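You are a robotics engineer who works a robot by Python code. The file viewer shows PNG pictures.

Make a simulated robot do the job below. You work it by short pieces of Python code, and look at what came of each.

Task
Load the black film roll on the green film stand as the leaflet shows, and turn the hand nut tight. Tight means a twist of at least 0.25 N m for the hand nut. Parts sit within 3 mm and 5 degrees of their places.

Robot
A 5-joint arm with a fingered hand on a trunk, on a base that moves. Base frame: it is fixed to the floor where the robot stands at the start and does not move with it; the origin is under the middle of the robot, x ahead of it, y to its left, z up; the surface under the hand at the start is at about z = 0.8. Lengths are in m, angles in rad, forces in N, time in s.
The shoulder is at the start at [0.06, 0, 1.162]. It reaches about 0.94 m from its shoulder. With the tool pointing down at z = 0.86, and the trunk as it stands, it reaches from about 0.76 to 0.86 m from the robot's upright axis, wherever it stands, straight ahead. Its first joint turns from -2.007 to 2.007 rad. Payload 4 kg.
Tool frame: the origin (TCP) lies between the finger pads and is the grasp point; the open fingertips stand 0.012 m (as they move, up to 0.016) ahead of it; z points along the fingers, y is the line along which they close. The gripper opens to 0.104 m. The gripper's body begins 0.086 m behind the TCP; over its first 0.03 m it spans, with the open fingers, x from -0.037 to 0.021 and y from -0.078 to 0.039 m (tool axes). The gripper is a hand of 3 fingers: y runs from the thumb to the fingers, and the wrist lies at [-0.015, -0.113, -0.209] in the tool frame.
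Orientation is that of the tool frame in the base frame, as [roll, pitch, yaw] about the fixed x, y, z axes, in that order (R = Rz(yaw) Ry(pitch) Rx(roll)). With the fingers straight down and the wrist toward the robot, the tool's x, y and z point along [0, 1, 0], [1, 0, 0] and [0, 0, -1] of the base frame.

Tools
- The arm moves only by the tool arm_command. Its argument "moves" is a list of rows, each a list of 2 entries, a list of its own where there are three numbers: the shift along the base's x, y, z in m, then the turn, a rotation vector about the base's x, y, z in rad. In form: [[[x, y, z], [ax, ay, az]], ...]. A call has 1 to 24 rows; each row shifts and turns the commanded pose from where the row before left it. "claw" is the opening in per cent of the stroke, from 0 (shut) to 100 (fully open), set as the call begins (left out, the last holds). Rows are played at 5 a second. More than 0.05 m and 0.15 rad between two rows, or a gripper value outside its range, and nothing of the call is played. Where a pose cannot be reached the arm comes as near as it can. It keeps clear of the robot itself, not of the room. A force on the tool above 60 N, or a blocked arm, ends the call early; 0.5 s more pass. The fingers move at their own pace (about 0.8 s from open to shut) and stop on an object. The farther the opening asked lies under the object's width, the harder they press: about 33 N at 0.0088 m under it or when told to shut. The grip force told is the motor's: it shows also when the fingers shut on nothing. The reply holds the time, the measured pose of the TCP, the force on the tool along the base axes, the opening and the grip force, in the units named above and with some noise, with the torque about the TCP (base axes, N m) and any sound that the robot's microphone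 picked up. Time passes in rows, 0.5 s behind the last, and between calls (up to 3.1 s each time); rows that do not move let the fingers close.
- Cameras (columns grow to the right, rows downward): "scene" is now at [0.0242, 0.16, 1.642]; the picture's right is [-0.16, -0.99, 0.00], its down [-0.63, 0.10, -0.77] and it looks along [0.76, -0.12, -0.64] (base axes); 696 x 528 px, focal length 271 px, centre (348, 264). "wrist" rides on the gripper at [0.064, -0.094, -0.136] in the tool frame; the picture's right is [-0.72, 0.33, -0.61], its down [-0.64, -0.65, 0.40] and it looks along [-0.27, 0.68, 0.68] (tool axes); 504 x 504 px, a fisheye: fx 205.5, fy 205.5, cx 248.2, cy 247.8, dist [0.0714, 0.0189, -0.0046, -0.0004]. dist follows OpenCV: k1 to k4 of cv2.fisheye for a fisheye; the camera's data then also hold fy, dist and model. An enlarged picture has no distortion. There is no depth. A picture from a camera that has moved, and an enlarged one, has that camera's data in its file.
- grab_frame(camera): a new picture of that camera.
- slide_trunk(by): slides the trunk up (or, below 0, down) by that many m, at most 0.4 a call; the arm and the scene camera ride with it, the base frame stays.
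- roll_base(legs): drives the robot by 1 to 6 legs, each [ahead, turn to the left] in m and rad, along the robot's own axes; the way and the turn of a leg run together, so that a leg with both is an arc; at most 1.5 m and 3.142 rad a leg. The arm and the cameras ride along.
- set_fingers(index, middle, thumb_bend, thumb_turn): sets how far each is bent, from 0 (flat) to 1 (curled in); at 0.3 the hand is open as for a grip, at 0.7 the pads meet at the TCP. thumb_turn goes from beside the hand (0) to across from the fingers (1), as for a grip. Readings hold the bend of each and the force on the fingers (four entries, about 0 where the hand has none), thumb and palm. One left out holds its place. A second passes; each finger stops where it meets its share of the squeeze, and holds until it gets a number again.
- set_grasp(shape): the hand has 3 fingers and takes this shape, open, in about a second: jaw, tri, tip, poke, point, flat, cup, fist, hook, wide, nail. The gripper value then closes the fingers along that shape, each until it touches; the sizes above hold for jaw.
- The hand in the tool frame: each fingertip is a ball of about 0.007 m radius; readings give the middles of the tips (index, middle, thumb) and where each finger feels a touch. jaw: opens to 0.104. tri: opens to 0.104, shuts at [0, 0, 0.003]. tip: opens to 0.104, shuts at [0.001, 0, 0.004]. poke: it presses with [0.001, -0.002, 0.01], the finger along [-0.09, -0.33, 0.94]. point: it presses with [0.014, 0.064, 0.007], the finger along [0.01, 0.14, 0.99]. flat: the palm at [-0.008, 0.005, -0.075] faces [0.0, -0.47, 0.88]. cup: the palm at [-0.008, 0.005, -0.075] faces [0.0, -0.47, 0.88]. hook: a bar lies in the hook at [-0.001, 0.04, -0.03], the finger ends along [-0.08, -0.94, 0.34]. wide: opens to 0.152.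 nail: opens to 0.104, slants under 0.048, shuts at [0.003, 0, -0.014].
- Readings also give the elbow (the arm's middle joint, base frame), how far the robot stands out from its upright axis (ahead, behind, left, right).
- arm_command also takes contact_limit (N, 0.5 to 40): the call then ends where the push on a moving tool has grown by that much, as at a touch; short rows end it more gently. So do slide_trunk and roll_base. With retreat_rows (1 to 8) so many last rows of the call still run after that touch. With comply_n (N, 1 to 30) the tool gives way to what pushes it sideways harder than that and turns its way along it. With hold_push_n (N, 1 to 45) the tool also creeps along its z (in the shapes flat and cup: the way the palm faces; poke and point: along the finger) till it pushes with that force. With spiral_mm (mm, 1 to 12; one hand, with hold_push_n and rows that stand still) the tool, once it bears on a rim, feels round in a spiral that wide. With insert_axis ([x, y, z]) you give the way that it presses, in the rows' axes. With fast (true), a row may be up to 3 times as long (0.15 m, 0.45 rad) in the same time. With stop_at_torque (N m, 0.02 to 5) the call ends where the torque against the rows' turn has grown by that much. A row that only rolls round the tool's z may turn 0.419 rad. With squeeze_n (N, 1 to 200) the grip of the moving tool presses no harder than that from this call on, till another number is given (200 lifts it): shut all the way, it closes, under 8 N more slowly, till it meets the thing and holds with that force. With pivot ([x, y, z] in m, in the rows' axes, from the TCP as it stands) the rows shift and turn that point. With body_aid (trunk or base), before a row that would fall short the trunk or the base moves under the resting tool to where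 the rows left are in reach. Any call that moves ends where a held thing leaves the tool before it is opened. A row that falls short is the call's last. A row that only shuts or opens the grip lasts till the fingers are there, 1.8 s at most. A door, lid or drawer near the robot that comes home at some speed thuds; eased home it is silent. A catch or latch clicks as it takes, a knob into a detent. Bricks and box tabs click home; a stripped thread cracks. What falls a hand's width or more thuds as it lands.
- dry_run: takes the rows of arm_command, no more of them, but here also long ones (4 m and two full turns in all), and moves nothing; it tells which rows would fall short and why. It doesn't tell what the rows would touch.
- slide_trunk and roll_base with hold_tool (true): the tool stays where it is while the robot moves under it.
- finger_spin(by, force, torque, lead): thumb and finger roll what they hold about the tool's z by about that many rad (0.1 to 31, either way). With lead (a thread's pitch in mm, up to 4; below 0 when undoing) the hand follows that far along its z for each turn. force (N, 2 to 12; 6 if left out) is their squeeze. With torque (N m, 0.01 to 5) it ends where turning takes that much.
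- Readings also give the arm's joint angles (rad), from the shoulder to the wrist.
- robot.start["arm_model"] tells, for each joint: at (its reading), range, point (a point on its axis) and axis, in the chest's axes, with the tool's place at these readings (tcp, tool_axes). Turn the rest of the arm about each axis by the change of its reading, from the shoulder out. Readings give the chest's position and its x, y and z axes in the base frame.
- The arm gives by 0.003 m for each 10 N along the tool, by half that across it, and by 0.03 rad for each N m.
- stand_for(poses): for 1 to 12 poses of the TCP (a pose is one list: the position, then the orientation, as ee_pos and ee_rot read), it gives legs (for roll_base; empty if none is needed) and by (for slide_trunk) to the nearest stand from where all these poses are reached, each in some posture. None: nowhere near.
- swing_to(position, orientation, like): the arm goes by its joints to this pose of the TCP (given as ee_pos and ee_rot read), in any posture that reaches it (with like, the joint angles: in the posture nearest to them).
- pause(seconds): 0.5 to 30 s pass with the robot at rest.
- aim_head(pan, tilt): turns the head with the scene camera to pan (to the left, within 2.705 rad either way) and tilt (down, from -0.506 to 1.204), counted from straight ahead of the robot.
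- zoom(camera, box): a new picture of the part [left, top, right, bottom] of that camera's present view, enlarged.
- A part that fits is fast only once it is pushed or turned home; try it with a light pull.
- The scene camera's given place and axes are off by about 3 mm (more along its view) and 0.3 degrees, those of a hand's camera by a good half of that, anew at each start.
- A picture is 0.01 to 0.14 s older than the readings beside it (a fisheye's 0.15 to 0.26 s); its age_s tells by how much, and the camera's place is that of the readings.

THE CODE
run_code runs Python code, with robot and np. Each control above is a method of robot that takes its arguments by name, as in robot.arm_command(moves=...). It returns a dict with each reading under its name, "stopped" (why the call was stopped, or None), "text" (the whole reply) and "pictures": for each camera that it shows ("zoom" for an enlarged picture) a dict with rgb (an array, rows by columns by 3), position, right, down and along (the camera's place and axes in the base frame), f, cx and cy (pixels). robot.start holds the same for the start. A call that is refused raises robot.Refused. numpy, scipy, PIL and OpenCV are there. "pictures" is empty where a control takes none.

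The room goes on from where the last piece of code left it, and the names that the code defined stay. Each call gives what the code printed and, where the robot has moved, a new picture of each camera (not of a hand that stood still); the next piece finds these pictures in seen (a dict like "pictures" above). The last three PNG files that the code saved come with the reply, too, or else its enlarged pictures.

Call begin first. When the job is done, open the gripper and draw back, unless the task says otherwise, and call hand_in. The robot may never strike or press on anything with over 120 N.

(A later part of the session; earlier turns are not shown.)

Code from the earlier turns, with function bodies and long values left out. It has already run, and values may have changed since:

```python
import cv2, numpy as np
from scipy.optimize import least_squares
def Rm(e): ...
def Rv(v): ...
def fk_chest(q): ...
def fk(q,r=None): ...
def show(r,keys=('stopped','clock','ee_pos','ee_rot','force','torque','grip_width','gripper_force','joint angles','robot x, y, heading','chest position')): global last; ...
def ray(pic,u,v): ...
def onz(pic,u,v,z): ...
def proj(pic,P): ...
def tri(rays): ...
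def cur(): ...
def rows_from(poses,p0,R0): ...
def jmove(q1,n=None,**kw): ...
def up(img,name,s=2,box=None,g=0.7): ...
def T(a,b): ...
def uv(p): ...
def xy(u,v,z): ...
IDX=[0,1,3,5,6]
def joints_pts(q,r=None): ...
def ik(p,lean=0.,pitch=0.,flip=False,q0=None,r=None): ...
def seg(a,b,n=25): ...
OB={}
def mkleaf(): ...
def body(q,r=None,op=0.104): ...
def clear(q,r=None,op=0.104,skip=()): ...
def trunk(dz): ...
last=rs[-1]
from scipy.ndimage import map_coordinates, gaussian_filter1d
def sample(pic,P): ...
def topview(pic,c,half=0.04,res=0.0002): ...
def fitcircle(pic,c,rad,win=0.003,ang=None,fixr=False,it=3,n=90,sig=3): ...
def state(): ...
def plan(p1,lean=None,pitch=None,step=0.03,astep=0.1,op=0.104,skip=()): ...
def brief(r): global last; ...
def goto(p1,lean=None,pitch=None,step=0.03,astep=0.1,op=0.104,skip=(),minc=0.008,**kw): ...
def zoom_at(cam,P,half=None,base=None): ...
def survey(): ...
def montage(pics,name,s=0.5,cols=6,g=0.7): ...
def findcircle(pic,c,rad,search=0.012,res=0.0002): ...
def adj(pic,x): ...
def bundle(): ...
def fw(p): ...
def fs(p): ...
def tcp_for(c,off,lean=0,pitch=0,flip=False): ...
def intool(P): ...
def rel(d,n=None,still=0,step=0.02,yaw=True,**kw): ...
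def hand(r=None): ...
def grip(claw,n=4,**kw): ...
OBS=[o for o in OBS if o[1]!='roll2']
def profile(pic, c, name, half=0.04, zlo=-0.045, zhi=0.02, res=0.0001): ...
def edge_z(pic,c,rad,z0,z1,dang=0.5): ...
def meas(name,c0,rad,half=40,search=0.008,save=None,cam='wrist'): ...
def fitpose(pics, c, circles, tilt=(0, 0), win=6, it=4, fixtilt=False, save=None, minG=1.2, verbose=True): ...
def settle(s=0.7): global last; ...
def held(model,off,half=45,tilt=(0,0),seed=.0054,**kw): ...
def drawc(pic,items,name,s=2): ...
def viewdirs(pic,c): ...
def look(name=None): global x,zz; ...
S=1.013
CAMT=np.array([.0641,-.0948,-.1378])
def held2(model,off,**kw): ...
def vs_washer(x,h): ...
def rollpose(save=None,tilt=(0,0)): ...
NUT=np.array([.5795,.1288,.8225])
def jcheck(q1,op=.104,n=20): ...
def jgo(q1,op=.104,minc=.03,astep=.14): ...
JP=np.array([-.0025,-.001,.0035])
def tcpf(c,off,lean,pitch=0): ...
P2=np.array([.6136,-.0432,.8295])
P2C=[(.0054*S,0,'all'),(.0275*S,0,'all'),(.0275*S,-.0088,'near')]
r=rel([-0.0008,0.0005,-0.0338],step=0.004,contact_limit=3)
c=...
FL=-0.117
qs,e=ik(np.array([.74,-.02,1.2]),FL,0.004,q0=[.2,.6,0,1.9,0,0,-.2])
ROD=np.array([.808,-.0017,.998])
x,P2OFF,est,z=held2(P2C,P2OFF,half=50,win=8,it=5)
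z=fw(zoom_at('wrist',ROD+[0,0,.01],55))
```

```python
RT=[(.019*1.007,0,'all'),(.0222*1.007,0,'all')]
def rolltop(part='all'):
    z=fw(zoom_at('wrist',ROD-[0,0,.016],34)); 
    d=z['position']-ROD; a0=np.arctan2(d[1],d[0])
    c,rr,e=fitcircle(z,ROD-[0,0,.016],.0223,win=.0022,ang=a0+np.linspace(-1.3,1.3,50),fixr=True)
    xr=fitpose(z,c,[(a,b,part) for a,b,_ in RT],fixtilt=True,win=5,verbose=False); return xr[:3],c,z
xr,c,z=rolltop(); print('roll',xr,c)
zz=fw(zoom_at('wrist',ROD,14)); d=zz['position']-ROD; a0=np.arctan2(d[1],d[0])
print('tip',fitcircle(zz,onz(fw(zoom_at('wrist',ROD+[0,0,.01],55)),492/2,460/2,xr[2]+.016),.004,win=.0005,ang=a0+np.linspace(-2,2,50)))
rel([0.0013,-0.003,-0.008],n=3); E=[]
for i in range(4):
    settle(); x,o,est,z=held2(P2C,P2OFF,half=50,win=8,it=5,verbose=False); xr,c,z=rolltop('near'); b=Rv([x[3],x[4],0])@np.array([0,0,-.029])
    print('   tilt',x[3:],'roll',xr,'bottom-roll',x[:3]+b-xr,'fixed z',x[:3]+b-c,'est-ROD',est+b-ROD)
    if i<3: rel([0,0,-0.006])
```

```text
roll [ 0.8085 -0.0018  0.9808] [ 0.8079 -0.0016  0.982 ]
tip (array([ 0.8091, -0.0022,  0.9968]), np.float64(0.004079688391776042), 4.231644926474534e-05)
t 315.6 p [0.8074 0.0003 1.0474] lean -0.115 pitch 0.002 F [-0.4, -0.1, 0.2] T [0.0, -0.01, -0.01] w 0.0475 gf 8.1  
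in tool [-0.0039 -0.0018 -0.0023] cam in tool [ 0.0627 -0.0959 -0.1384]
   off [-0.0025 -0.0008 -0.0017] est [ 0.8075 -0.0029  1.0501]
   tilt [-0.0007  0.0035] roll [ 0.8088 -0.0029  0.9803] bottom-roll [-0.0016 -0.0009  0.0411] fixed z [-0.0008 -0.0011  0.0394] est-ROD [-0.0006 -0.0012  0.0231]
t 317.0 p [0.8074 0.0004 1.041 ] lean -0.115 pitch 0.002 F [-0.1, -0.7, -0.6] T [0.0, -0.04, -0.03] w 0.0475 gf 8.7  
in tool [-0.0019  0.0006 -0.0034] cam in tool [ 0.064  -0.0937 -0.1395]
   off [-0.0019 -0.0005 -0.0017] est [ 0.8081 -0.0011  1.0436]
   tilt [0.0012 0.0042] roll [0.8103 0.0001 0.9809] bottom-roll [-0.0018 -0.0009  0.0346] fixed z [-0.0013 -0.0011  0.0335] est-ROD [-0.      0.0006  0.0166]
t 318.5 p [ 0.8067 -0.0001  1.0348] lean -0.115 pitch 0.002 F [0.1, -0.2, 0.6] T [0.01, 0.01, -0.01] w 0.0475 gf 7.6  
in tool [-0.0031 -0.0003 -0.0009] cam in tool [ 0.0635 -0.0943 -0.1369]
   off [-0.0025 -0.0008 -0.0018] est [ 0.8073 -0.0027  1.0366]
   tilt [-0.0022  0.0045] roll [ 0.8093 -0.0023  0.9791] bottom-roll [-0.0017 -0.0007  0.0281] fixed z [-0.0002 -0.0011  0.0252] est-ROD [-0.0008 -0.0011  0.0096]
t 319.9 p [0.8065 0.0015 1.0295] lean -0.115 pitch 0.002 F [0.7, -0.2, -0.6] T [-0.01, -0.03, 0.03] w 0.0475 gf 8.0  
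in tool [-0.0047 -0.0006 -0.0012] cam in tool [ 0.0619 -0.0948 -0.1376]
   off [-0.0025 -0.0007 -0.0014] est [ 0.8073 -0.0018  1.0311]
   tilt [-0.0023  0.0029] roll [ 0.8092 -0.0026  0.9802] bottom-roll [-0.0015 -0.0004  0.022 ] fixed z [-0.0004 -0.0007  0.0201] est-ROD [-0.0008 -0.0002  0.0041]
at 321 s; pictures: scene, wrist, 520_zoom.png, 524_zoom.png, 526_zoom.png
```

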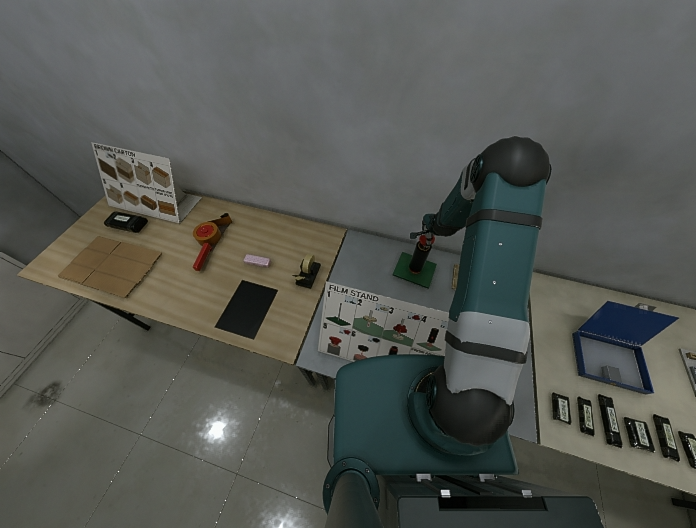

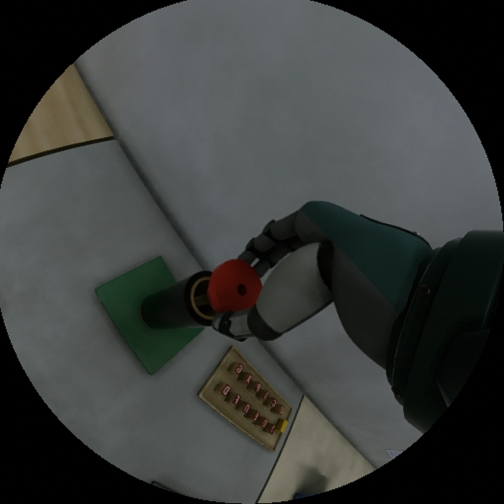

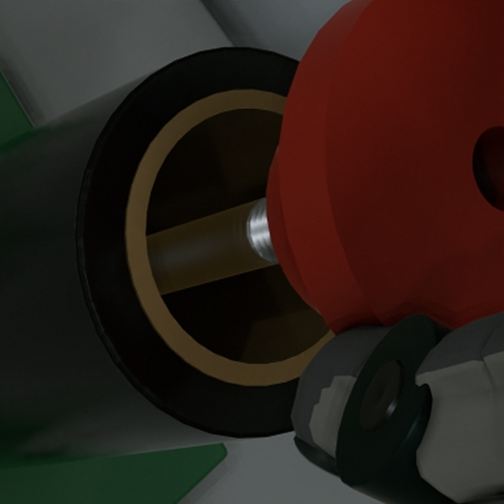

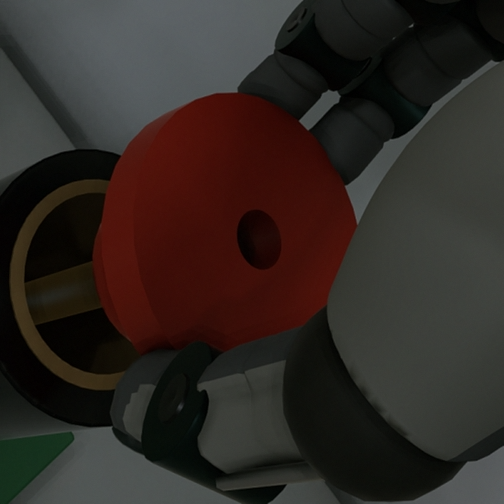

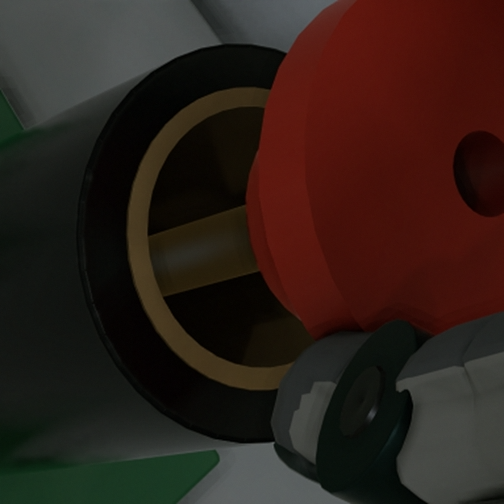

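```python
rel([0.0009,0.0004,-0.001],n=2)
r=rel([0,0,-0.014],step=0.0012,contact_limit=2.5); settle(); print(last['mean force'])
x,o,est,z=held2(P2C,P2OFF,half=50,win=8,it=5)
if not r['stopped']:
    r=rel([0,0,-0.029],step=0.0015,contact_limit=3); settle(); print(last['mean force']); hand()
    p,R=cur(); z=fw(zoom_at('wrist',p+R@P2OFF,55)); x=fitpose(z,p+R@P2OFF,P2C[1:],win=14,it=6,save='a.png')
```

```text
t 321.3 p [0.8091 0.0024 1.0291] lean -0.115 pitch 0.002 F [-0.1, -1.0, -0.6] T [-0.03, 0.0, 0.0] w 0.0475 gf 8.2  
t 324.3 p [ 0.8091 -0.0002  1.0149] lean -0.115 pitch 0.002 F [-0.2, -0.7, -0.1] T [0.05, -0.03, -0.03] w 0.0475 gf 8.2  
[-0.29, 0.02, -0.35]
fit [ 0.8091 -0.0027  1.0179 -0.0009  0.0075] n 165 med res 0.30 inl 128
in tool [-0.0026 -0.001  -0.0026] cam in tool [ 0.0634 -0.0947 -0.1387]
   off [-0.0019 -0.0011 -0.0017] est [ 0.809  -0.0025  1.0174]
t 326.3 p [0.8082 0.001  1.0116] lean -0.115 pitch 0.002 F [-0.2, 0.5, 0.3] T [0.02, -0.03, 0.01] w 0.0475 gf 7.8 STOP:stopped in row 4: the force on the tool changed by as much as was asked; the commanded pose now lies on the row's line, as far along as the tool got 
[0.25, -0.36, 1.02]
{'shape': 'jaw', 'bend': [0.52, 0.53, 0.51, 1.0], 'finger forces': [5.2, 2.8, 0.0, 0.1, 7.7, 0.1], 'fingertips': [[0.0058, 0.0301, 0.0042], [-0.0111, 0.0301, 0.0045], [-0.0005, -0.0333, 0.0028]], 'touch': [[0.0065, 0.0255, 0.0044], [-0.0082, 0.0244, 0.0042], [0.0001, -0.0281, 0.003]]}
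fit [ 0.8075 -0.0023  1.016  -0.0014  0.0081] n 116 med res 0.25 inl 98
at 327 s; pictures: scene, wrist, a.png
```

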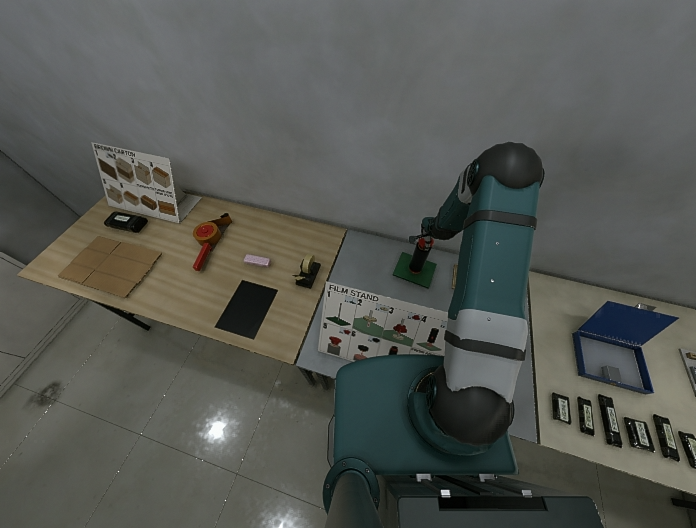

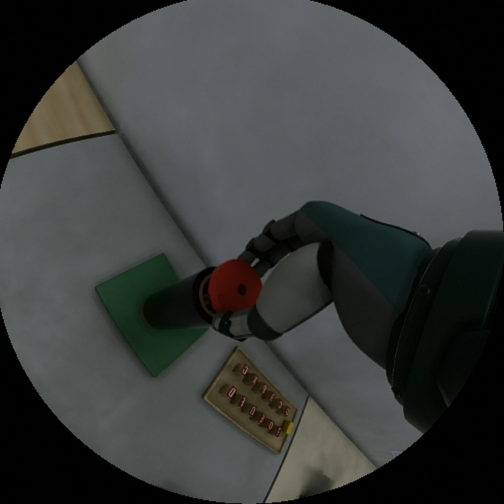

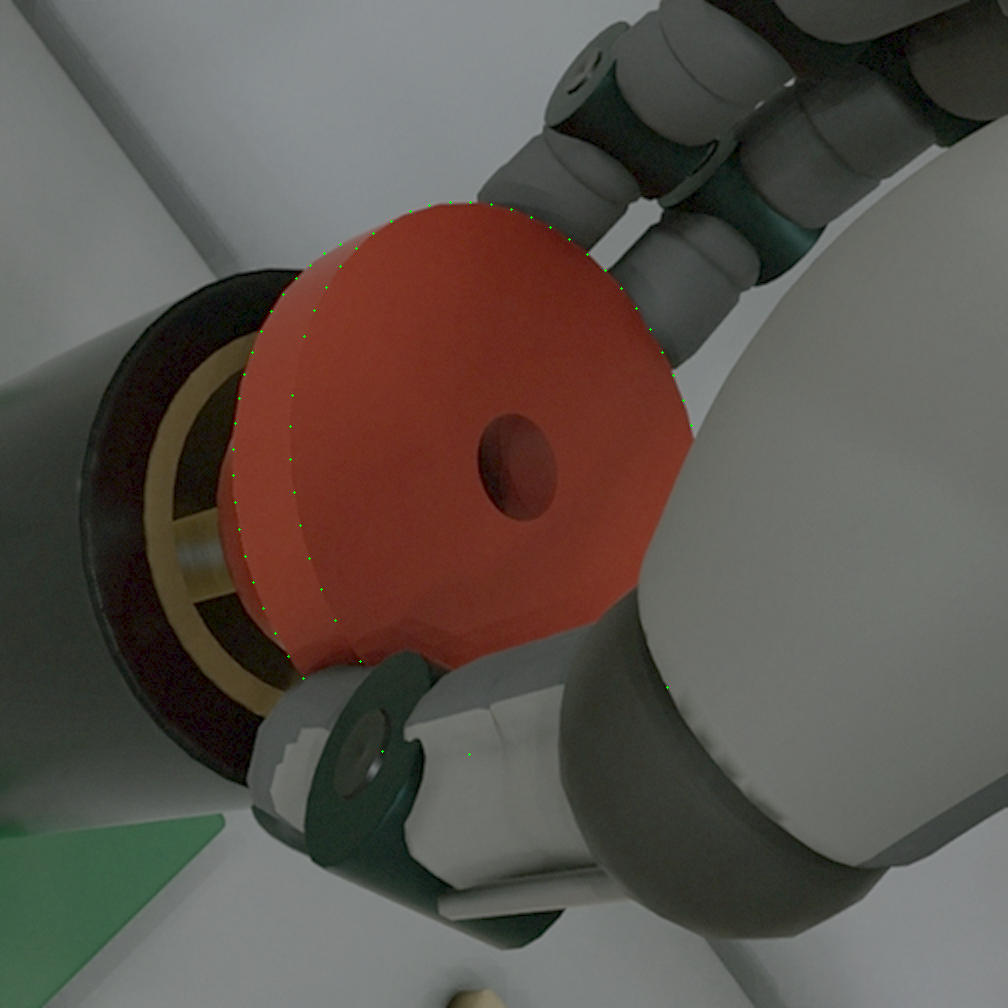

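```python
x,o,est,z=held2(P2C,P2OFF,half=50,win=8,it=5); xr,c,z=rolltop('near'); b=Rv([x[3],x[4],0])@np.array([0,0,-.029])
fwd,rgt=viewdirs(z,xr); d=x[:3]+b-xr; print(fwd,rgt,'roll',xr,'bottom-roll',d,'fwd %.4f rgt %.4f'%(d@fwd,d@rgt),'fixed z',x[:3]+b-c)
def shaft(z,zs,c):
    fwd,rgt=viewdirs(z,c); s=np.arange(-.008,.008,.00005)
    I=sample(z,np.array([[np.r_[c[:2],zz]+t*rgt for t in s] for zz in zs])).mean(0); G=np.linalg.norm(gaussian_filter1d(I,3,axis=0,order=1),axis=1)
    a=s[s<-.003][G[s<-.003].argmax()]; b=s[s>.003][G[s>.003].argmax()]; return a,b,(a+b)/2
print('shaft rel. plug bottom (right +)',shaft(z,np.linspace(.962,.968,7),x[:3]+b))
z2=fs(zoom_at('scene',ROD)); up(z2['rgb'],'a.png',3,box=[220,150,480,400],g=.55)
```

```text
fit [ 0.8081 -0.0023  1.0153  0.0013  0.0033] n 170 med res 0.32 inl 126
in tool [-0.0034 -0.0014 -0.0033] cam in tool [ 0.0629 -0.0954 -0.1386]
   off [-0.0022 -0.0009 -0.0025] est [ 0.8081 -0.0017  1.0148]
[ 0.96   -0.2801  0.    ] [-0.2801 -0.96    0.    ] roll [ 0.8088 -0.0018  0.9817] bottom-roll [-0.0008 -0.0005  0.0046] fwd -0.0006 rgt 0.0007 fixed z [-0.0005 -0.0006  0.0043]
shaft rel. plug bottom (right +) (np.float64(-0.005500000000000015), np.float64(0.004599999999999924), np.float64(-0.00045000000000004585))
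at 327 s; pictures: a.png
```

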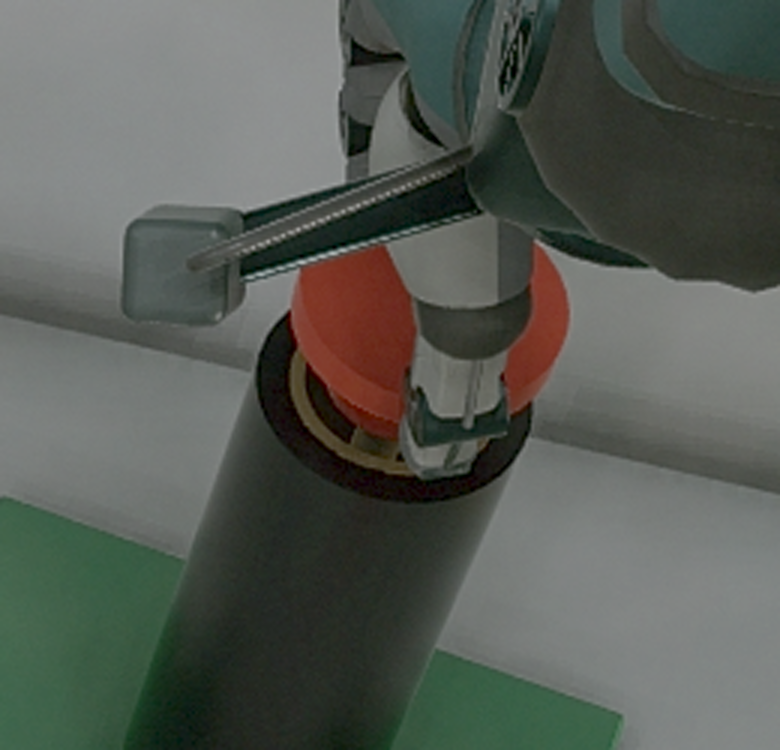

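```python
rel(-0.0005*rgt+0.0002*fwd+[0,0,0.001],n=2); settle()
x,o,est,z=held2(P2C,P2OFF,half=50,win=8,it=5); xr,c,z=rolltop('near'); b=Rv([x[3],x[4],0])@np.array([0,0,-.029]); d=x[:3]+b-xr
print('fwd %.4f rgt %.4f dz %.4f'%(d@fwd,d@rgt,d[2]),shaft(z,np.linspace(.962,.968,7),x[:3]+b))
r=rel([0,0,-0.029],step=0.0015,contact_limit=3); settle(); print(last['mean force']); hand()
p,R=cur(); z=fw(zoom_at('wrist',p+R@P2OFF,55)); x=fitpose(z,p+R@P2OFF,P2C[1:],win=14,it=6,save='a.png')
```

```text
t 327.6 p [0.8087 0.0009 1.0109] lean -0.115 pitch 0.002 F [-0.4, 0.7, -0.4] T [-0.01, -0.03, -0.01] w 0.0477 gf 8.2  
fit [ 0.8099 -0.0027  1.0149  0.0006  0.0076] n 166 med res 0.30 inl 135
in tool [-0.0043 -0.0005 -0.0035] cam in tool [ 0.0619 -0.0942 -0.1395]
   off [-0.0021 -0.0011 -0.0018] est [ 0.8092 -0.002   1.0139]
fwd 0.0004 rgt -0.0002 dz 0.0048 (np.float64(-0.004600000000000021), np.float64(0.005549999999999918), np.float64(0.00047499999999994855))
t 332.5 p [0.809  0.0019 0.989 ] lean -0.115 pitch 0.002 F [-0.2, 0.5, 1.6] T [0.02, 0.0, 0.04] w 0.0446 gf 7.9 STOP:stopped in row 18: the force on the tool changed by as much as was asked; the commanded pose now lies on the row's line, as far along as the tool got 
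[-0.29, -0.22, 0.66]
{'shape': 'jaw', 'bend': [0.54, 0.54, 0.52, 1.0], 'finger forces': [4.6, 2.8, 0.1, 0.0, 7.5, 0.0], 'fingertips': [[0.0047, 0.0293, 0.0035], [-0.0115, 0.0281, 0.004], [0.0009, -0.0296, 0.003]], 'touch': [[0.0047, 0.0253, 0.0041], [-0.0093, 0.0258, 0.0028], [0.0016, -0.0281, 0.0021]]}
fit [ 0.8201 -0.0022  0.9769 -0.0685 -0.2885] n 130 med res 0.60 inl 64
at 333 s; pictures: scene, wrist, a.png
```

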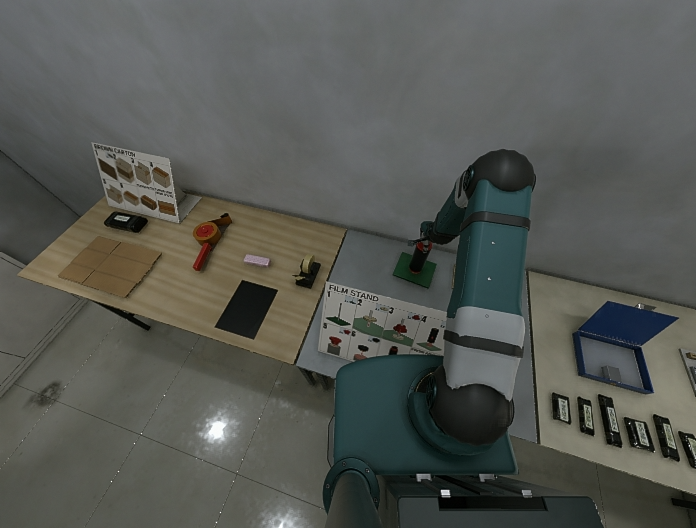

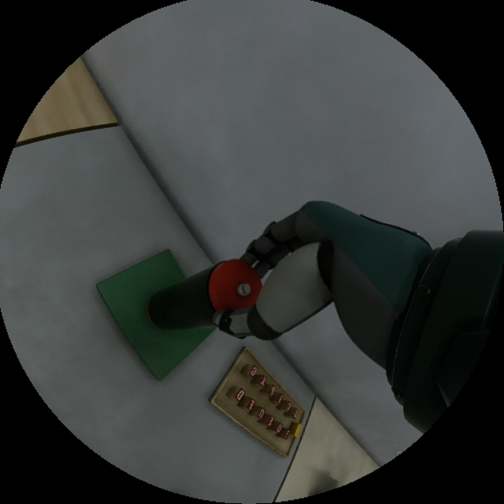

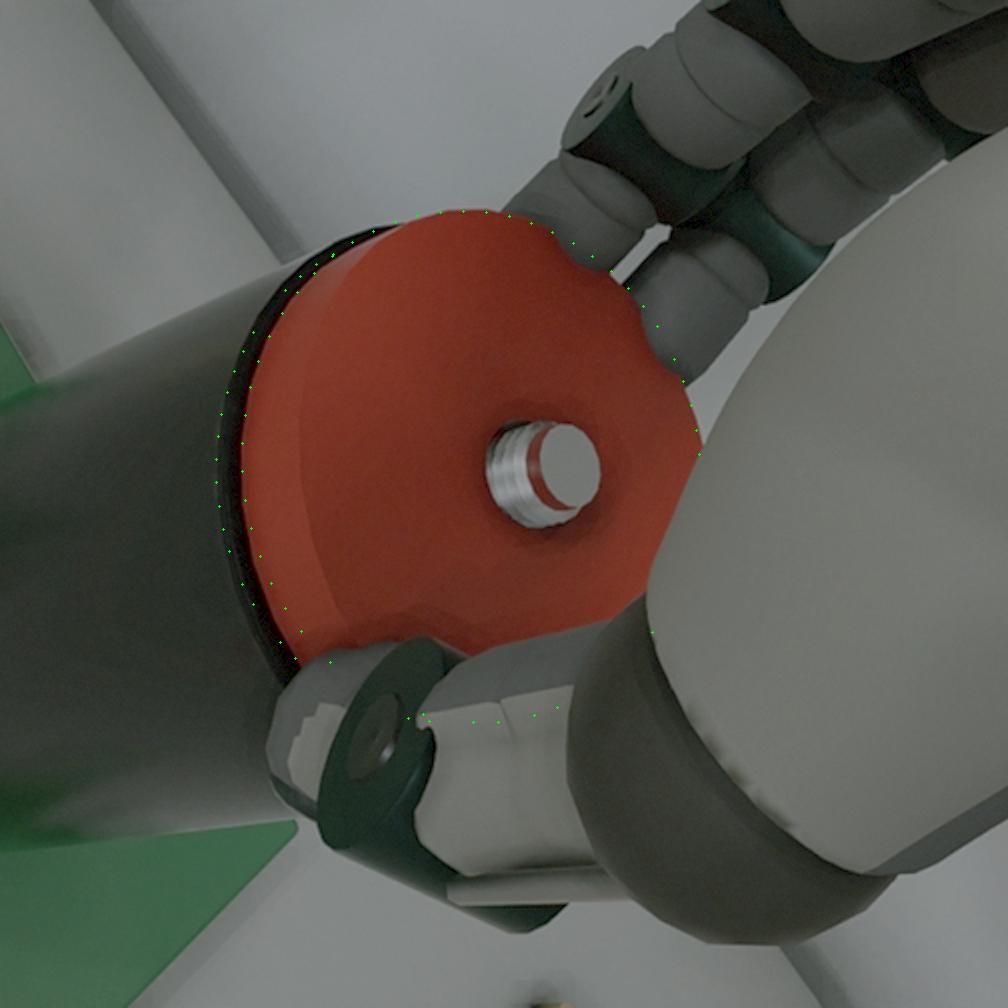

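```python
grip(60,n=3); grip(68,n=1)
rel([0,0,0.045],step=0.015); settle()
z=fw(zoom_at('wrist',[.808,-.0017,.988],40))
c,rr,e=findcircle(z,[.808,-.0017,.9905],.0275*S,search=.003); print(c,rr,e)
x=fitpose(z,c,P2C[1:],win=5,save='a.png')
d=z['position']-ROD; a0=np.arctan2(d[1],d[0])
print(edge_z(z,x[:3],.0275*S,-.014,.002), edge_z(z,x[:3],.029,-.014,.002))
zz=fw(zoom_at('wrist',ROD,14)); cr,rr,e=findcircle(zz,[x[0],x[1],x[2]+.007],.004,search=.002); print('tip',cr,rr,e)
up(zz['rgb'],'b.png',1.5)
```

```text
t 334.7 p [0.8091 0.0019 0.9888] lean -0.115 pitch 0.002 F [-0.5, -0.1, 0.7] T [0.03, 0.02, -0.02] w 0.0622 gf 0.1  
{'shape': 'jaw', 'bend': [0.46, 0.46, 0.46, 1.0], 'finger forces': [0.0, 0.0, 0.0, 0.1, 0.0, 0.0], 'fingertips': [[0.0058, 0.0378, 0.0044], [-0.0111, 0.0387, 0.0047], [-0.0003, -0.0393, 0.0032]]}
t 335.3 p [0.8091 0.0019 0.9888] lean -0.115 pitch 0.002 F [-0.2, -0.1, 0.3] T [0.03, 0.01, -0.01] w 0.0691 gf 0.0  
{'shape': 'jaw', 'bend': [0.43, 0.43, 0.44, 0.99], 'finger forces': [0.0, 0.1, 0.0, 0.0, 0.1, 0.1], 'fingertips': [[0.0061, 0.0419, 0.004], [-0.0115, 0.0419, 0.004], [0.0011, -0.0431, 0.0033]]}
t 336.3 p [0.809  0.0022 1.034 ] lean -0.115 pitch 0.004 F [0.7, -0.5, -0.3] T [0.02, -0.04, 0.02] w 0.0692 gf 0.0  
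[ 0.8093 -0.0019  0.9905] 0.027709884252716838 5.6474131849061984e-05
fit [ 0.8097 -0.002   0.9898 -0.0003  0.0004] n 163 med res 0.30 inl 141
[(np.float64(-0.0137), np.float64(1.6)), (np.float64(-0.0122), np.float64(1.0)), (np.float64(-0.0115), np.float64(1.9)), (np.float64(-0.009), np.float64(5.0)), (np.float64(0.0001), np.float64(0.9))] [(np.float64(-0.0114), np.float64(2.1)), (np.float64(-0.0099), np.float64(1.0)), (np.float64(-0.0092), np.float64(1.7)), (np.float64(-0.0067), np.float64(4.6))]
tip [ 0.8093 -0.0021  0.9968] 0.004025047369602954 2.1475584675078718e-05
at 337 s; pictures: scene, wrist, a.png, b.png
```

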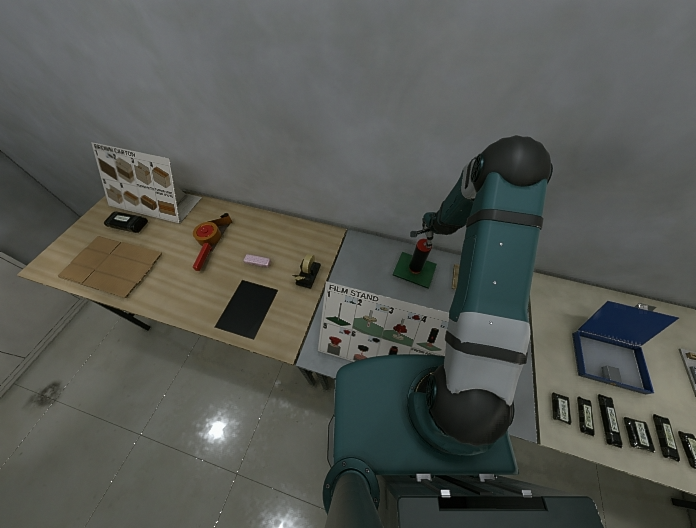

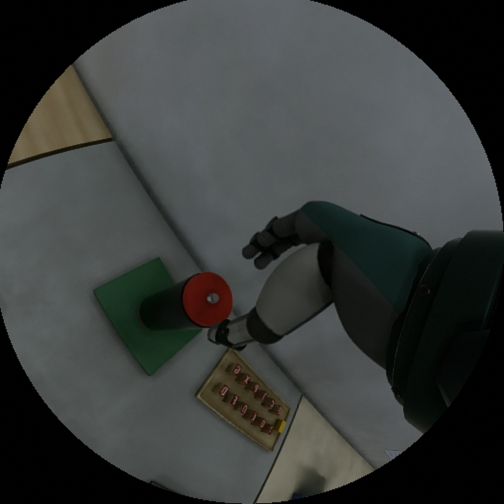

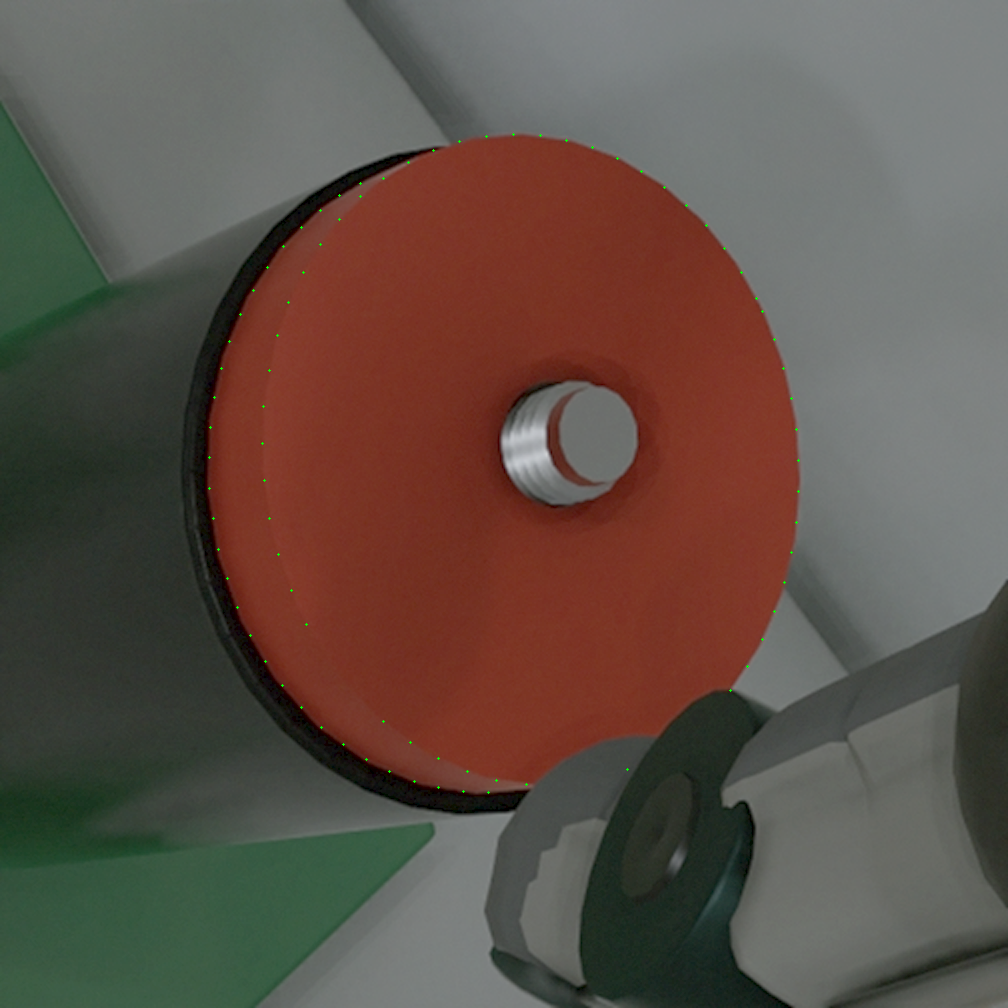

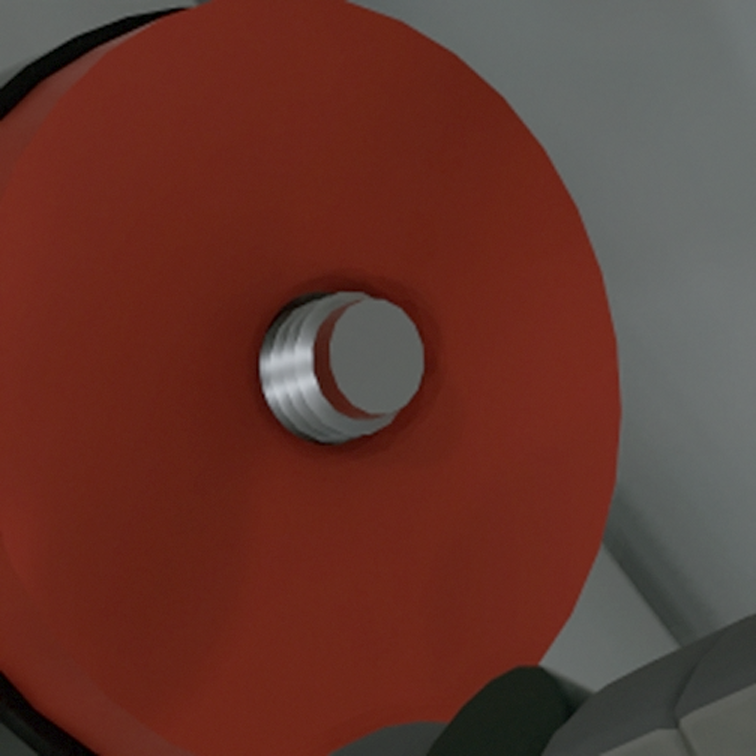

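```python
OB['roll']=(seg(np.array([.808,-.0015,.83]),np.array([.808,-.0015,.975])),0.031)
PLUGTOP=np.array([.8085,-.0018,.9905])
for pk in ([.70,.17,.82],[.72,.18,.82],[.74,.19,.82]):
    q,e=ik(np.array(pk),0); print(pk,e,clear(q,op=.06)); q,e=ik(np.array(pk),-.12,q0=[0,1.3,0,1.3,0,1.1,2.95]); print('   flipped',q[IDX],e,clear(q,op=.06))
goto([.74,.06,1.19],0,0,op=.07)
grip(55,n=2)
FL=-0.12
qf,e=ik(np.array([.59,.13,1.19]),FL,q0=[0,.8,0,1.6,0,1.3,2.9]); print(qf,e)
jgo(qf,op=.06)
goto(tcpf(NUT+[0.004,0,.13],JP,FL),FL,0,op=.06,step=.02,contact_limit=6)
goto(tcpf(NUT+[0,0,.04],JP,FL),FL,0,op=.06,step=.015,contact_limit=4); settle()
c,pic=meas('nut',NUT,.0058,half=35); up(pic['rgb'],'a.png',2,g=.5)
```

```text
[0.7, 0.17, 0.82] 1.2173644733031575e-08 {'leaf': (0.061, 'fore'), 'rod': (0.149, 'wrist'), 'roll': (0.123, 'wrist'), 'wall': (0.162, 'fing')}
   flipped [-0.1739  1.9209  0.2149  1.5762  2.9361] 0.04094307788261028 {'leaf': (0.062, 'fore'), 'rod': (0.135, 'cam'), 'roll': (0.109, 'cam'), 'wall': (0.103, 'cam')}
[0.72, 0.18, 0.82] 1.3831059781052549e-08 {'leaf': (0.075, 'fore'), 'rod': (0.142, 'wrist'), 'roll': (0.117, 'wrist'), 'wall': (0.141, 'fing')}
   flipped [-0.1665  1.9084  0.2148  1.5563  2.9323] 0.0564186103877235 {'leaf': (0.068, 'fore'), 'rod': (0.134, 'cam'), 'roll': (0.109, 'cam'), 'wall': (0.095, 'cam')}
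[0.74, 0.19, 0.82] 2.0204761730445524e-08 {'leaf': (0.089, 'fore'), 'rod': (0.138, 'wrist'), 'roll': (0.113, 'wrist'), 'wall': (0.119, 'fing')}
   flipped [-0.1596  1.8966  0.2148  1.5353  2.928 ] 0.0719893304006013 {'leaf': (0.073, 'fore'), 'rod': (0.134, 'cam'), 'roll': (0.109, 'cam'), 'wall': (0.088, 'cam')}
t 339.0 p [0.7387 0.0576 1.19  ] lean -0.000 pitch 0.005 F [0.4, -0.1, 0.1] T [0.0, 0.04, -0.02] w 0.0692 gf 0.0  
t 340.0 p [0.7384 0.0577 1.19  ] lean -0.000 pitch 0.005 F [-0.3, 1.4, 0.7] T [0.02, 0.0, 0.01] w 0.0543 gf 0.0  
{'shape': 'jaw', 'bend': [0.49, 0.48, 0.49, 1.0], 'finger forces': [0.1, 0.1, 0.1, 0.1, 0.0, 0.1], 'fingertips': [[0.0055, 0.0338, 0.0041], [-0.0108, 0.0345, 0.0038], [0.0005, -0.034, 0.003]]}
[-0.2527  0.7461  0.      1.4808  0.      1.57    2.9439] 1.3251527267271227e-13
{'leaf': (0.118, 'fing'), 'rod': (0.181, 'fing'), 'roll': (0.177, 'fing'), 'wall': (0.143, 'fing')} min z 1.1651152925525763
t 345.0 p [0.5907 0.1293 1.1901] lean -0.117 pitch -0.003 F [0.0, -1.2, -0.3] T [-0.01, 0.03, 0.01] w 0.0566 gf 0.0  
t 354.9 p [0.5835 0.1261 0.9527] lean -0.120 pitch -0.002 F [-0.4, 1.0, 0.5] T [-0.03, -0.01, -0.04] w 0.0566 gf 0.1  
t 358.8 p [0.5832 0.1264 0.8697] lean -0.120 pitch 0.000 F [1.1, 0.2, 0.6] T [0.01, 0.0, 0.01] w 0.0566 gf 0.2  
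nut wrist [0.579  0.1298 0.8225] r 0.00561 e 0.00010 rel pinch [-0.0025  0.0007 -0.0443] (across -0.0024 along 0.0010)
at 359 s; pictures: scene, wrist, a.png
```

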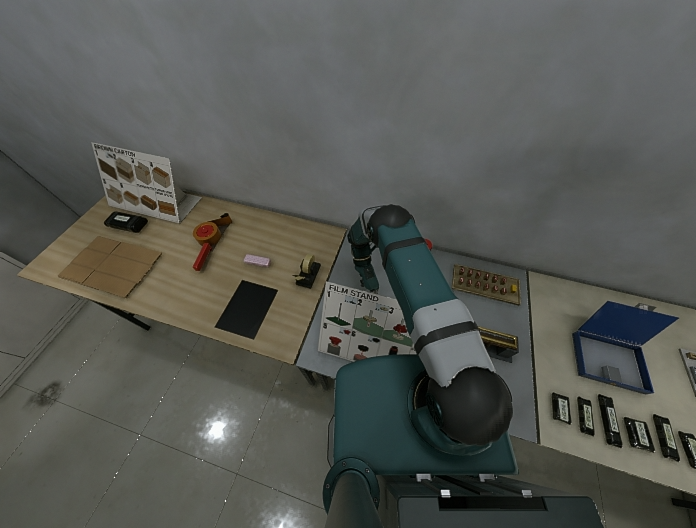

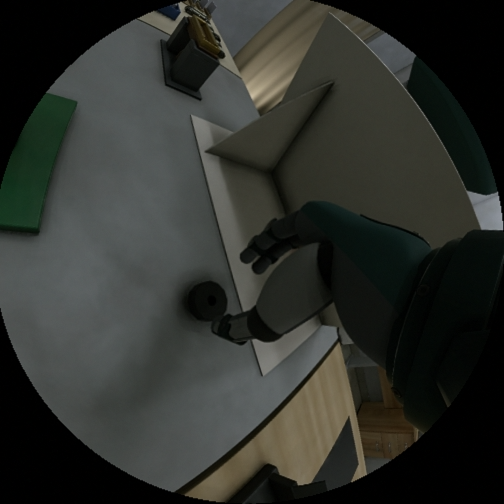

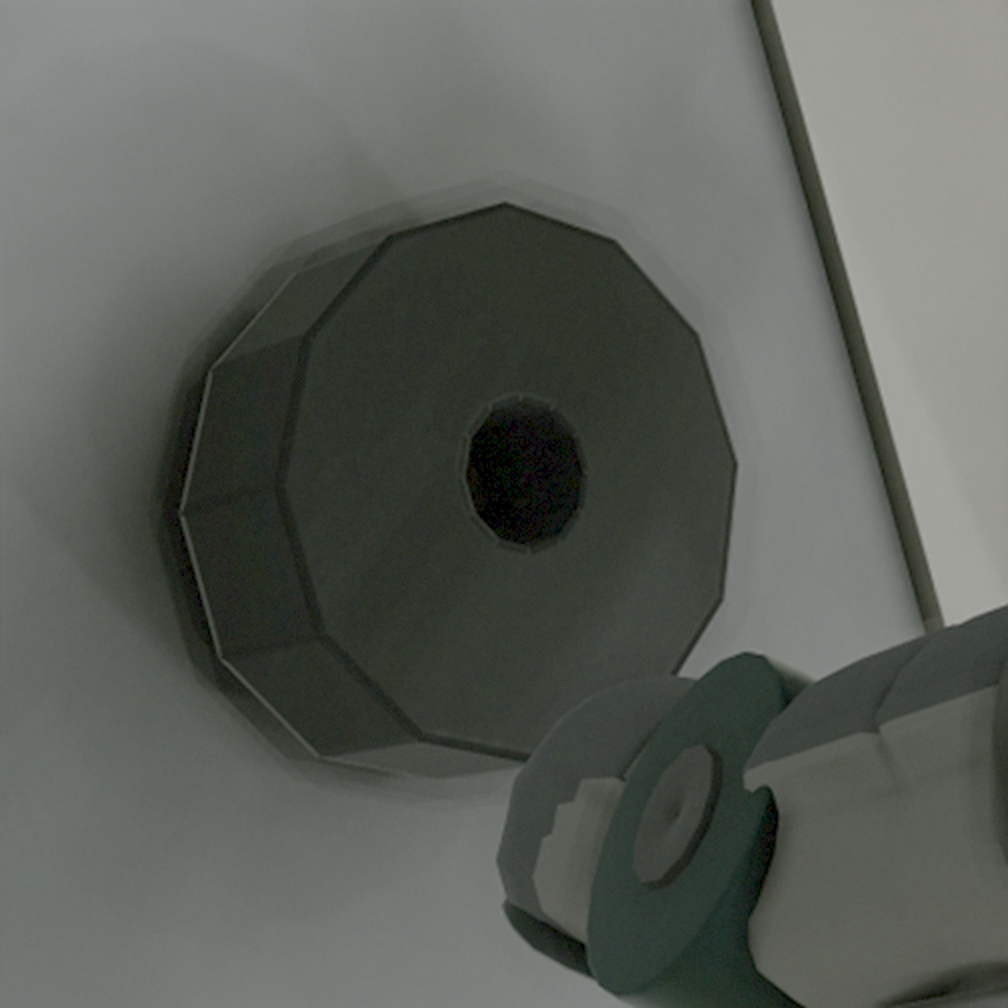

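```python
top=[(505,202),(615,240),(695,333),(738,465),(724,599),(386,237),(304,336),(277,488),(317,636),(415,741)]
Pn=np.array([onz(pic,u/2,v/2,.8222) for u,v in top])
s=least_squares(lambda y:np.linalg.norm(Pn[:,:2]-y[:2],axis=1)-y[2],[.579,.13,.02]); print(s.x,s.fun)
ang=np.degrees(np.arctan2(Pn[:,1]-s.x[1],Pn[:,0]-s.x[0])); print(ang%30)
for (u,v),k in [((181,514),7),((218,658),8),((318,757),9),((210,373),6)]:
    o,d=ray(pic,u/2,v/2); t=((Pn[k]-o)[:2]@d[:2])/(d[:2]@d[:2]); print((o+t*d)[2]-.8222)
p,R=cur(); print('tool y azimuth',np.degrees(np.arctan2(R[1,1],R[0,1]))%30)
rays=[ray(pic,*proj(pic,c)[0])]+[ray(fw(o[2]),*o[3]) for o in OBS if o[1]=='nut']
print(tri(rays))
```

```text
[0.5793 0.1299 0.0213] [ 0.      0.0001 -0.0002  0.0001  0.      0.      0.0001 -0.0001 -0.
  0.    ]
[28.7569 29.0441 29.9877 29.0355 29.5876  0.1924 28.8664 29.2653 28.5335
 28.1844]
-0.013755124394634666
-0.013886964949876512
-0.013166484322936545
-0.013869046561236553
tool y azimuth 21.429016360876062
(array([0.5796, 0.1289, 0.8239]), [0.0010272247547548467, 0.0010793739639403694, 0.004012362221411765, 0.0013018001676936017, 0.001549448736972341, 0.0013314312234763133])
at 359 s; pictures: none, as the robot has not moved
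```

```python
NR=.021; NH=.014
def fitnut(pic,c,yaw=None,tilt=(0,0),win=7,it=5,save=None,fixtilt=False,verbose=True):
    # silhouette and inner edges of the twelve-sided knob; x=[centre of top,tilt x,tilt y,yaw]
    im=cv2.GaussianBlur(pic['rgb'].astype(float),(0,0),0.8); im=255*(im/255)**.6
    def V(x,k,rad,dz): 
        a=x[5]+np.asarray(k)*np.pi/6; return x[:3]+np.stack([rad*np.cos(a),rad*np.sin(a),dz+0*a],-1)@Rv([x[3],x[4],0]).T
    def edges(x):
        d=pic['position']-x[:3]; E=[]
        for k in range(12):
            a=x[5]+(k+.5)*np.pi/6; facing=(np.cos(a)*d[0]+np.sin(a)*d[1]-NR)/np.linalg.norm(d)
            if facing<-0.03: E.append((k,NR-.0001,-.0002))
            elif facing>0.06: E+=[(k,NR-.0001,-NH+.0002)]
        return E
    ts=np.linspace(.15,.85,10)[:,None]
    def P_(x,E): return np.concatenate([V(x,k,r_,dz)*(1-ts)+V(x,k+1,r_,dz)*ts for k,r_,dz in E])
    def N_(x,E):
        o=[]
        for k,r_,dz in E:
            a,b=proj(pic,np.array([V(x,k,r_,dz),V(x,k+1,r_,dz)])); t=(b-a)/np.linalg.norm(b-a); o+=[[t[1],-t[0]]]*len(ts)
        return np.array(o)
    best=None
    for y0 in ([yaw] if yaw is not None else np.radians([0,7.5,15,22.5])):
        x=np.r_[c,tilt,y0].astype(float); w=win
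        for k in range(it):
            E=edges(x); u=proj(pic,P_(x,E)); nn=N_(x,E); s=np.arange(-w,w+.01,.1); Q=u[:,None]+nn[:,None]*s[None,:,None]
            I=np.stack([map_coordinates(im[...,ch],[Q[...,1]-.5,Q[...,0]-.5],order=1,mode='nearest') for ch in range(3)],-1)
            G=np.linalg.norm(gaussian_filter1d(I,6,axis=1,order=1,mode='nearest'),axis=2)*10; j=G.argmax(1); ok=(j>2)&(j<len(s)-3)&(G.max(1)>1.5); Ed=Q[np.arange(len(j)),j]
            def f(y):
                y=y.copy()
                if fixtilt: y[3:5]=tilt
                return np.r_[((proj(pic,P_(y,E))-Ed)*nn).sum(1)[ok],(y[3:5]-tilt)/.1]
            so=least_squares(f,x,loss='cauchy',f_scale=.5,x_scale=[1e-3]*3+[.02]*3); x=so.x.copy(); w=max(2,w*.65)
            if fixtilt: x[3:5]=tilt
        sc=(np.abs(so.fun)<.6).sum()
        if best is None or sc>best[0]: best=(sc,x,E,len(so.fun))
    sc,x,E,n=best
    if verbose: print('nut',x[:5],'yaw %.1f'%(np.degrees(x[5])%30),'inl',sc,n)
    if save:
        I=cv2.resize(pic['rgb'],None,fx=2,fy=2,interpolation=cv2.INTER_CUBIC)
        for a in proj(pic,P_(x,E)[::2]): cv2.circle(I,(int(a[0]*2),int(a[1]*2)),1,(0,255,0),-1)
        up(I,save,1,g=.5)
    return x
xn=fitnut(pic,c,save='b.png')
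p,R=cur(); d=xn[:3]-[0,0,.007]-(p+R@JP); print(d)
r=rel([d[0],d[1],-0.02],step=0.005,contact_limit=3)
r=rel([0,0,0.8195-last['ee_pos'][2]],step=0.004,contact_limit=3); settle()
c,pic=meas('nut',np.r_[NUT[:2],.823],.0058,half=40)
```

```text
nut [ 0.5815  0.1303  0.8254 -0.0069  0.0093] yaw 29.0 inl 104 110
[ 0.0001  0.0012 -0.0484]
t 360.9 p [0.5817 0.1255 0.8488] lean -0.120 pitch 0.001 F [0.5, 1.3, -1.1] T [-0.01, 0.02, -0.01] w 0.0566 gf 0.0  
t 362.9 p [0.5808 0.1263 0.8186] lean -0.120 pitch 0.001 F [0.7, -0.4, 0.0] T [-0.01, 0.0, 0.01] w 0.0566 gf 0.0  
nut wrist [0.579  0.1303 0.823 ] r 0.00563 e 0.00010 rel pinch [-0.0004  0.0015  0.0075] (across -0.0012 along -0.0009)
at 364 s; pictures: scene, wrist, b.png
```

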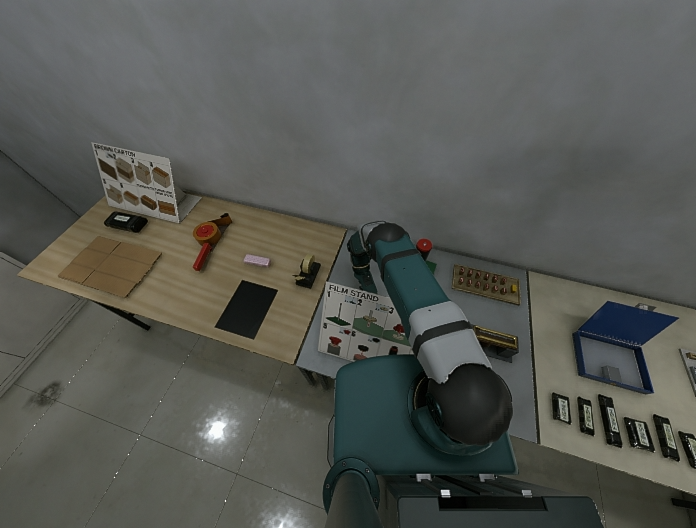

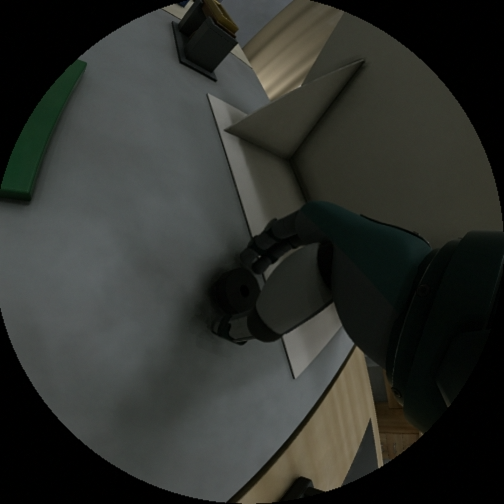

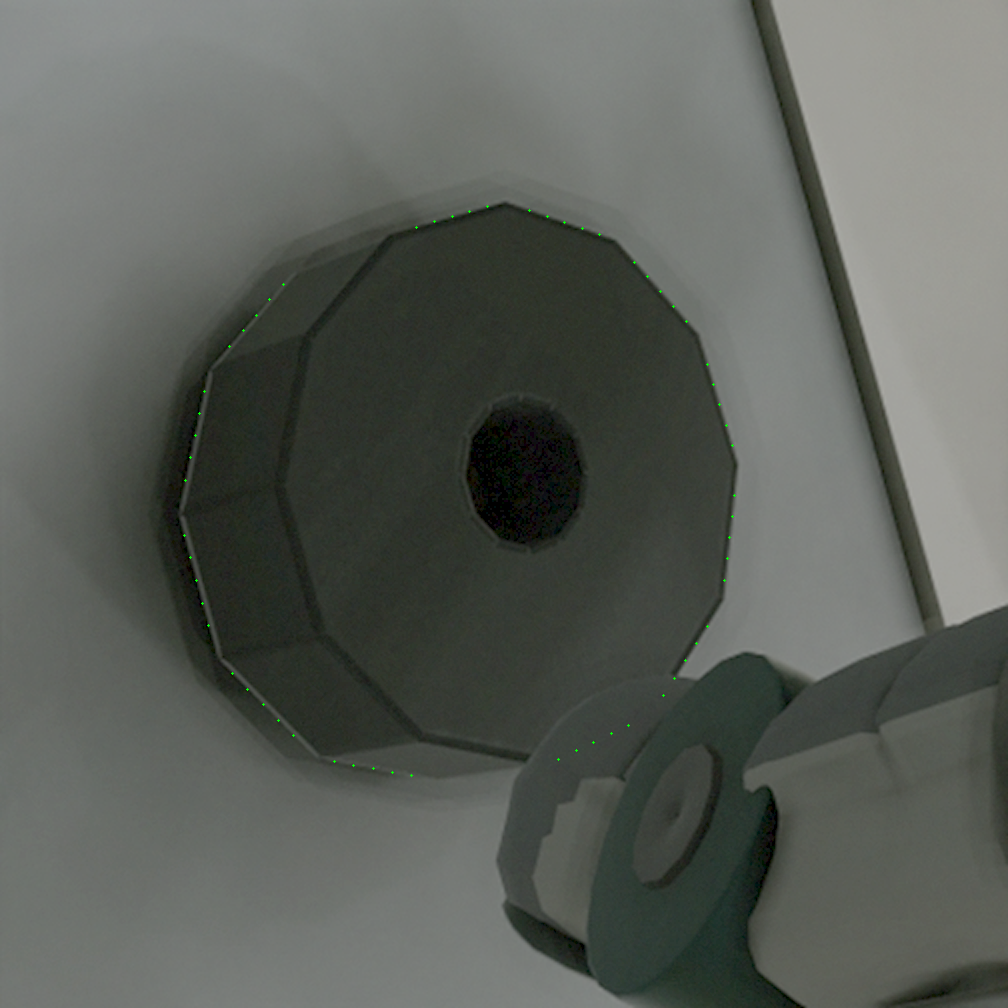

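```python
NR=.0213
rel([0,0.001,0.0003],n=1)
grip(0,n=6,squeeze_n=8); settle(); hand()
p,R=cur(); z=fw(zoom_at('wrist',np.r_[NUT[:2],.818],40)); c,rr,e=findcircle(z,np.r_[NUT[:2],.823],.0057,search=.005); xn=fitnut(z,c); NOFF=intool(xn[:3]); print(NOFF, NOFF-intool(z['position'])+CAMT)
ZN=last['ee_pos'][2]
rel([0,0,0.02],step=0.005); settle(); hand()
p,R=cur(); z=fw(zoom_at('wrist',p+R@NOFF-[0,0,.006],40)); c,rr,e=findcircle(z,p+R@NOFF,.0057,search=.005); xn=fitnut(z,c,save='a.png'); print(intool(xn[:3])-intool(z['position'])+CAMT)
```

```text
t 364.1 p [0.5812 0.1294 0.8192] lean -0.118 pitch 0.001 F [0.5, 0.5, -0.4] T [0.02, -0.02, 0.0] w 0.0566 gf 0.1  
t 366.5 p [0.5809 0.1292 0.819 ] lean -0.118 pitch 0.001 F [-0.3, 0.4, -0.6] T [0.0, 0.01, 0.02] w 0.0346 gf 7.7  
{'shape': 'jaw', 'bend': [0.58, 0.57, 0.56, 1.0], 'finger forces': [4.3, 3.1, 0.1, 0.0, 7.5, 0.0], 'fingertips': [[0.0058, 0.0226, 0.004], [-0.0107, 0.0236, 0.0038], [0.0001, -0.0272, 0.0025]], 'touch': [[0.0045, 0.0177, 0.0038], [-0.01, 0.0179, 0.0036], [-0.0001, -0.0208, 0.0033]]}
{'shape': 'jaw', 'bend': [0.58, 0.57, 0.56, 1.0], 'finger forces': [4.3, 3.0, 0.0, 0.0, 7.5, 0.0], 'fingertips': [[0.0058, 0.0226, 0.004], [-0.0107, 0.0236, 0.0038], [0.0001, -0.0272, 0.0025]], 'touch': [[0.0054, 0.0178, 0.0043], [-0.0098, 0.0184, 0.004], [0.0003, -0.021, 0.0027]]}
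nut [0.5806 0.1322 0.8254 0.0152 0.0047] yaw 28.3 inl 75 86
[-0.0028 -0.0022 -0.0061] [-0.0033 -0.0015 -0.0045]
t 368.4 p [0.5835 0.1278 0.8396] lean -0.118 pitch 0.001 F [0.0, 0.2, -0.9] T [0.0, 0.02, -0.02] w 0.0345 gf 8.5  
{'shape': 'jaw', 'bend': [0.58, 0.57, 0.56, 1.0], 'finger forces': [4.1, 3.1, 0.0, 0.1, 7.5, 0.0], 'fingertips': [[0.0058, 0.0226, 0.004], [-0.0107, 0.0236, 0.0038], [0.0001, -0.0272, 0.0025]], 'touch': [[0.0048, 0.0181, 0.0041], [-0.0106, 0.0186, 0.0039], [-0.0003, -0.0211, 0.0024]]}
nut [0.5781 0.13   0.8425 0.0047 0.0316] yaw 29.3 inl 60 86
[-0.0045  0.0009 -0.0015]
at 369 s; pictures: scene, wrist, a.png
```

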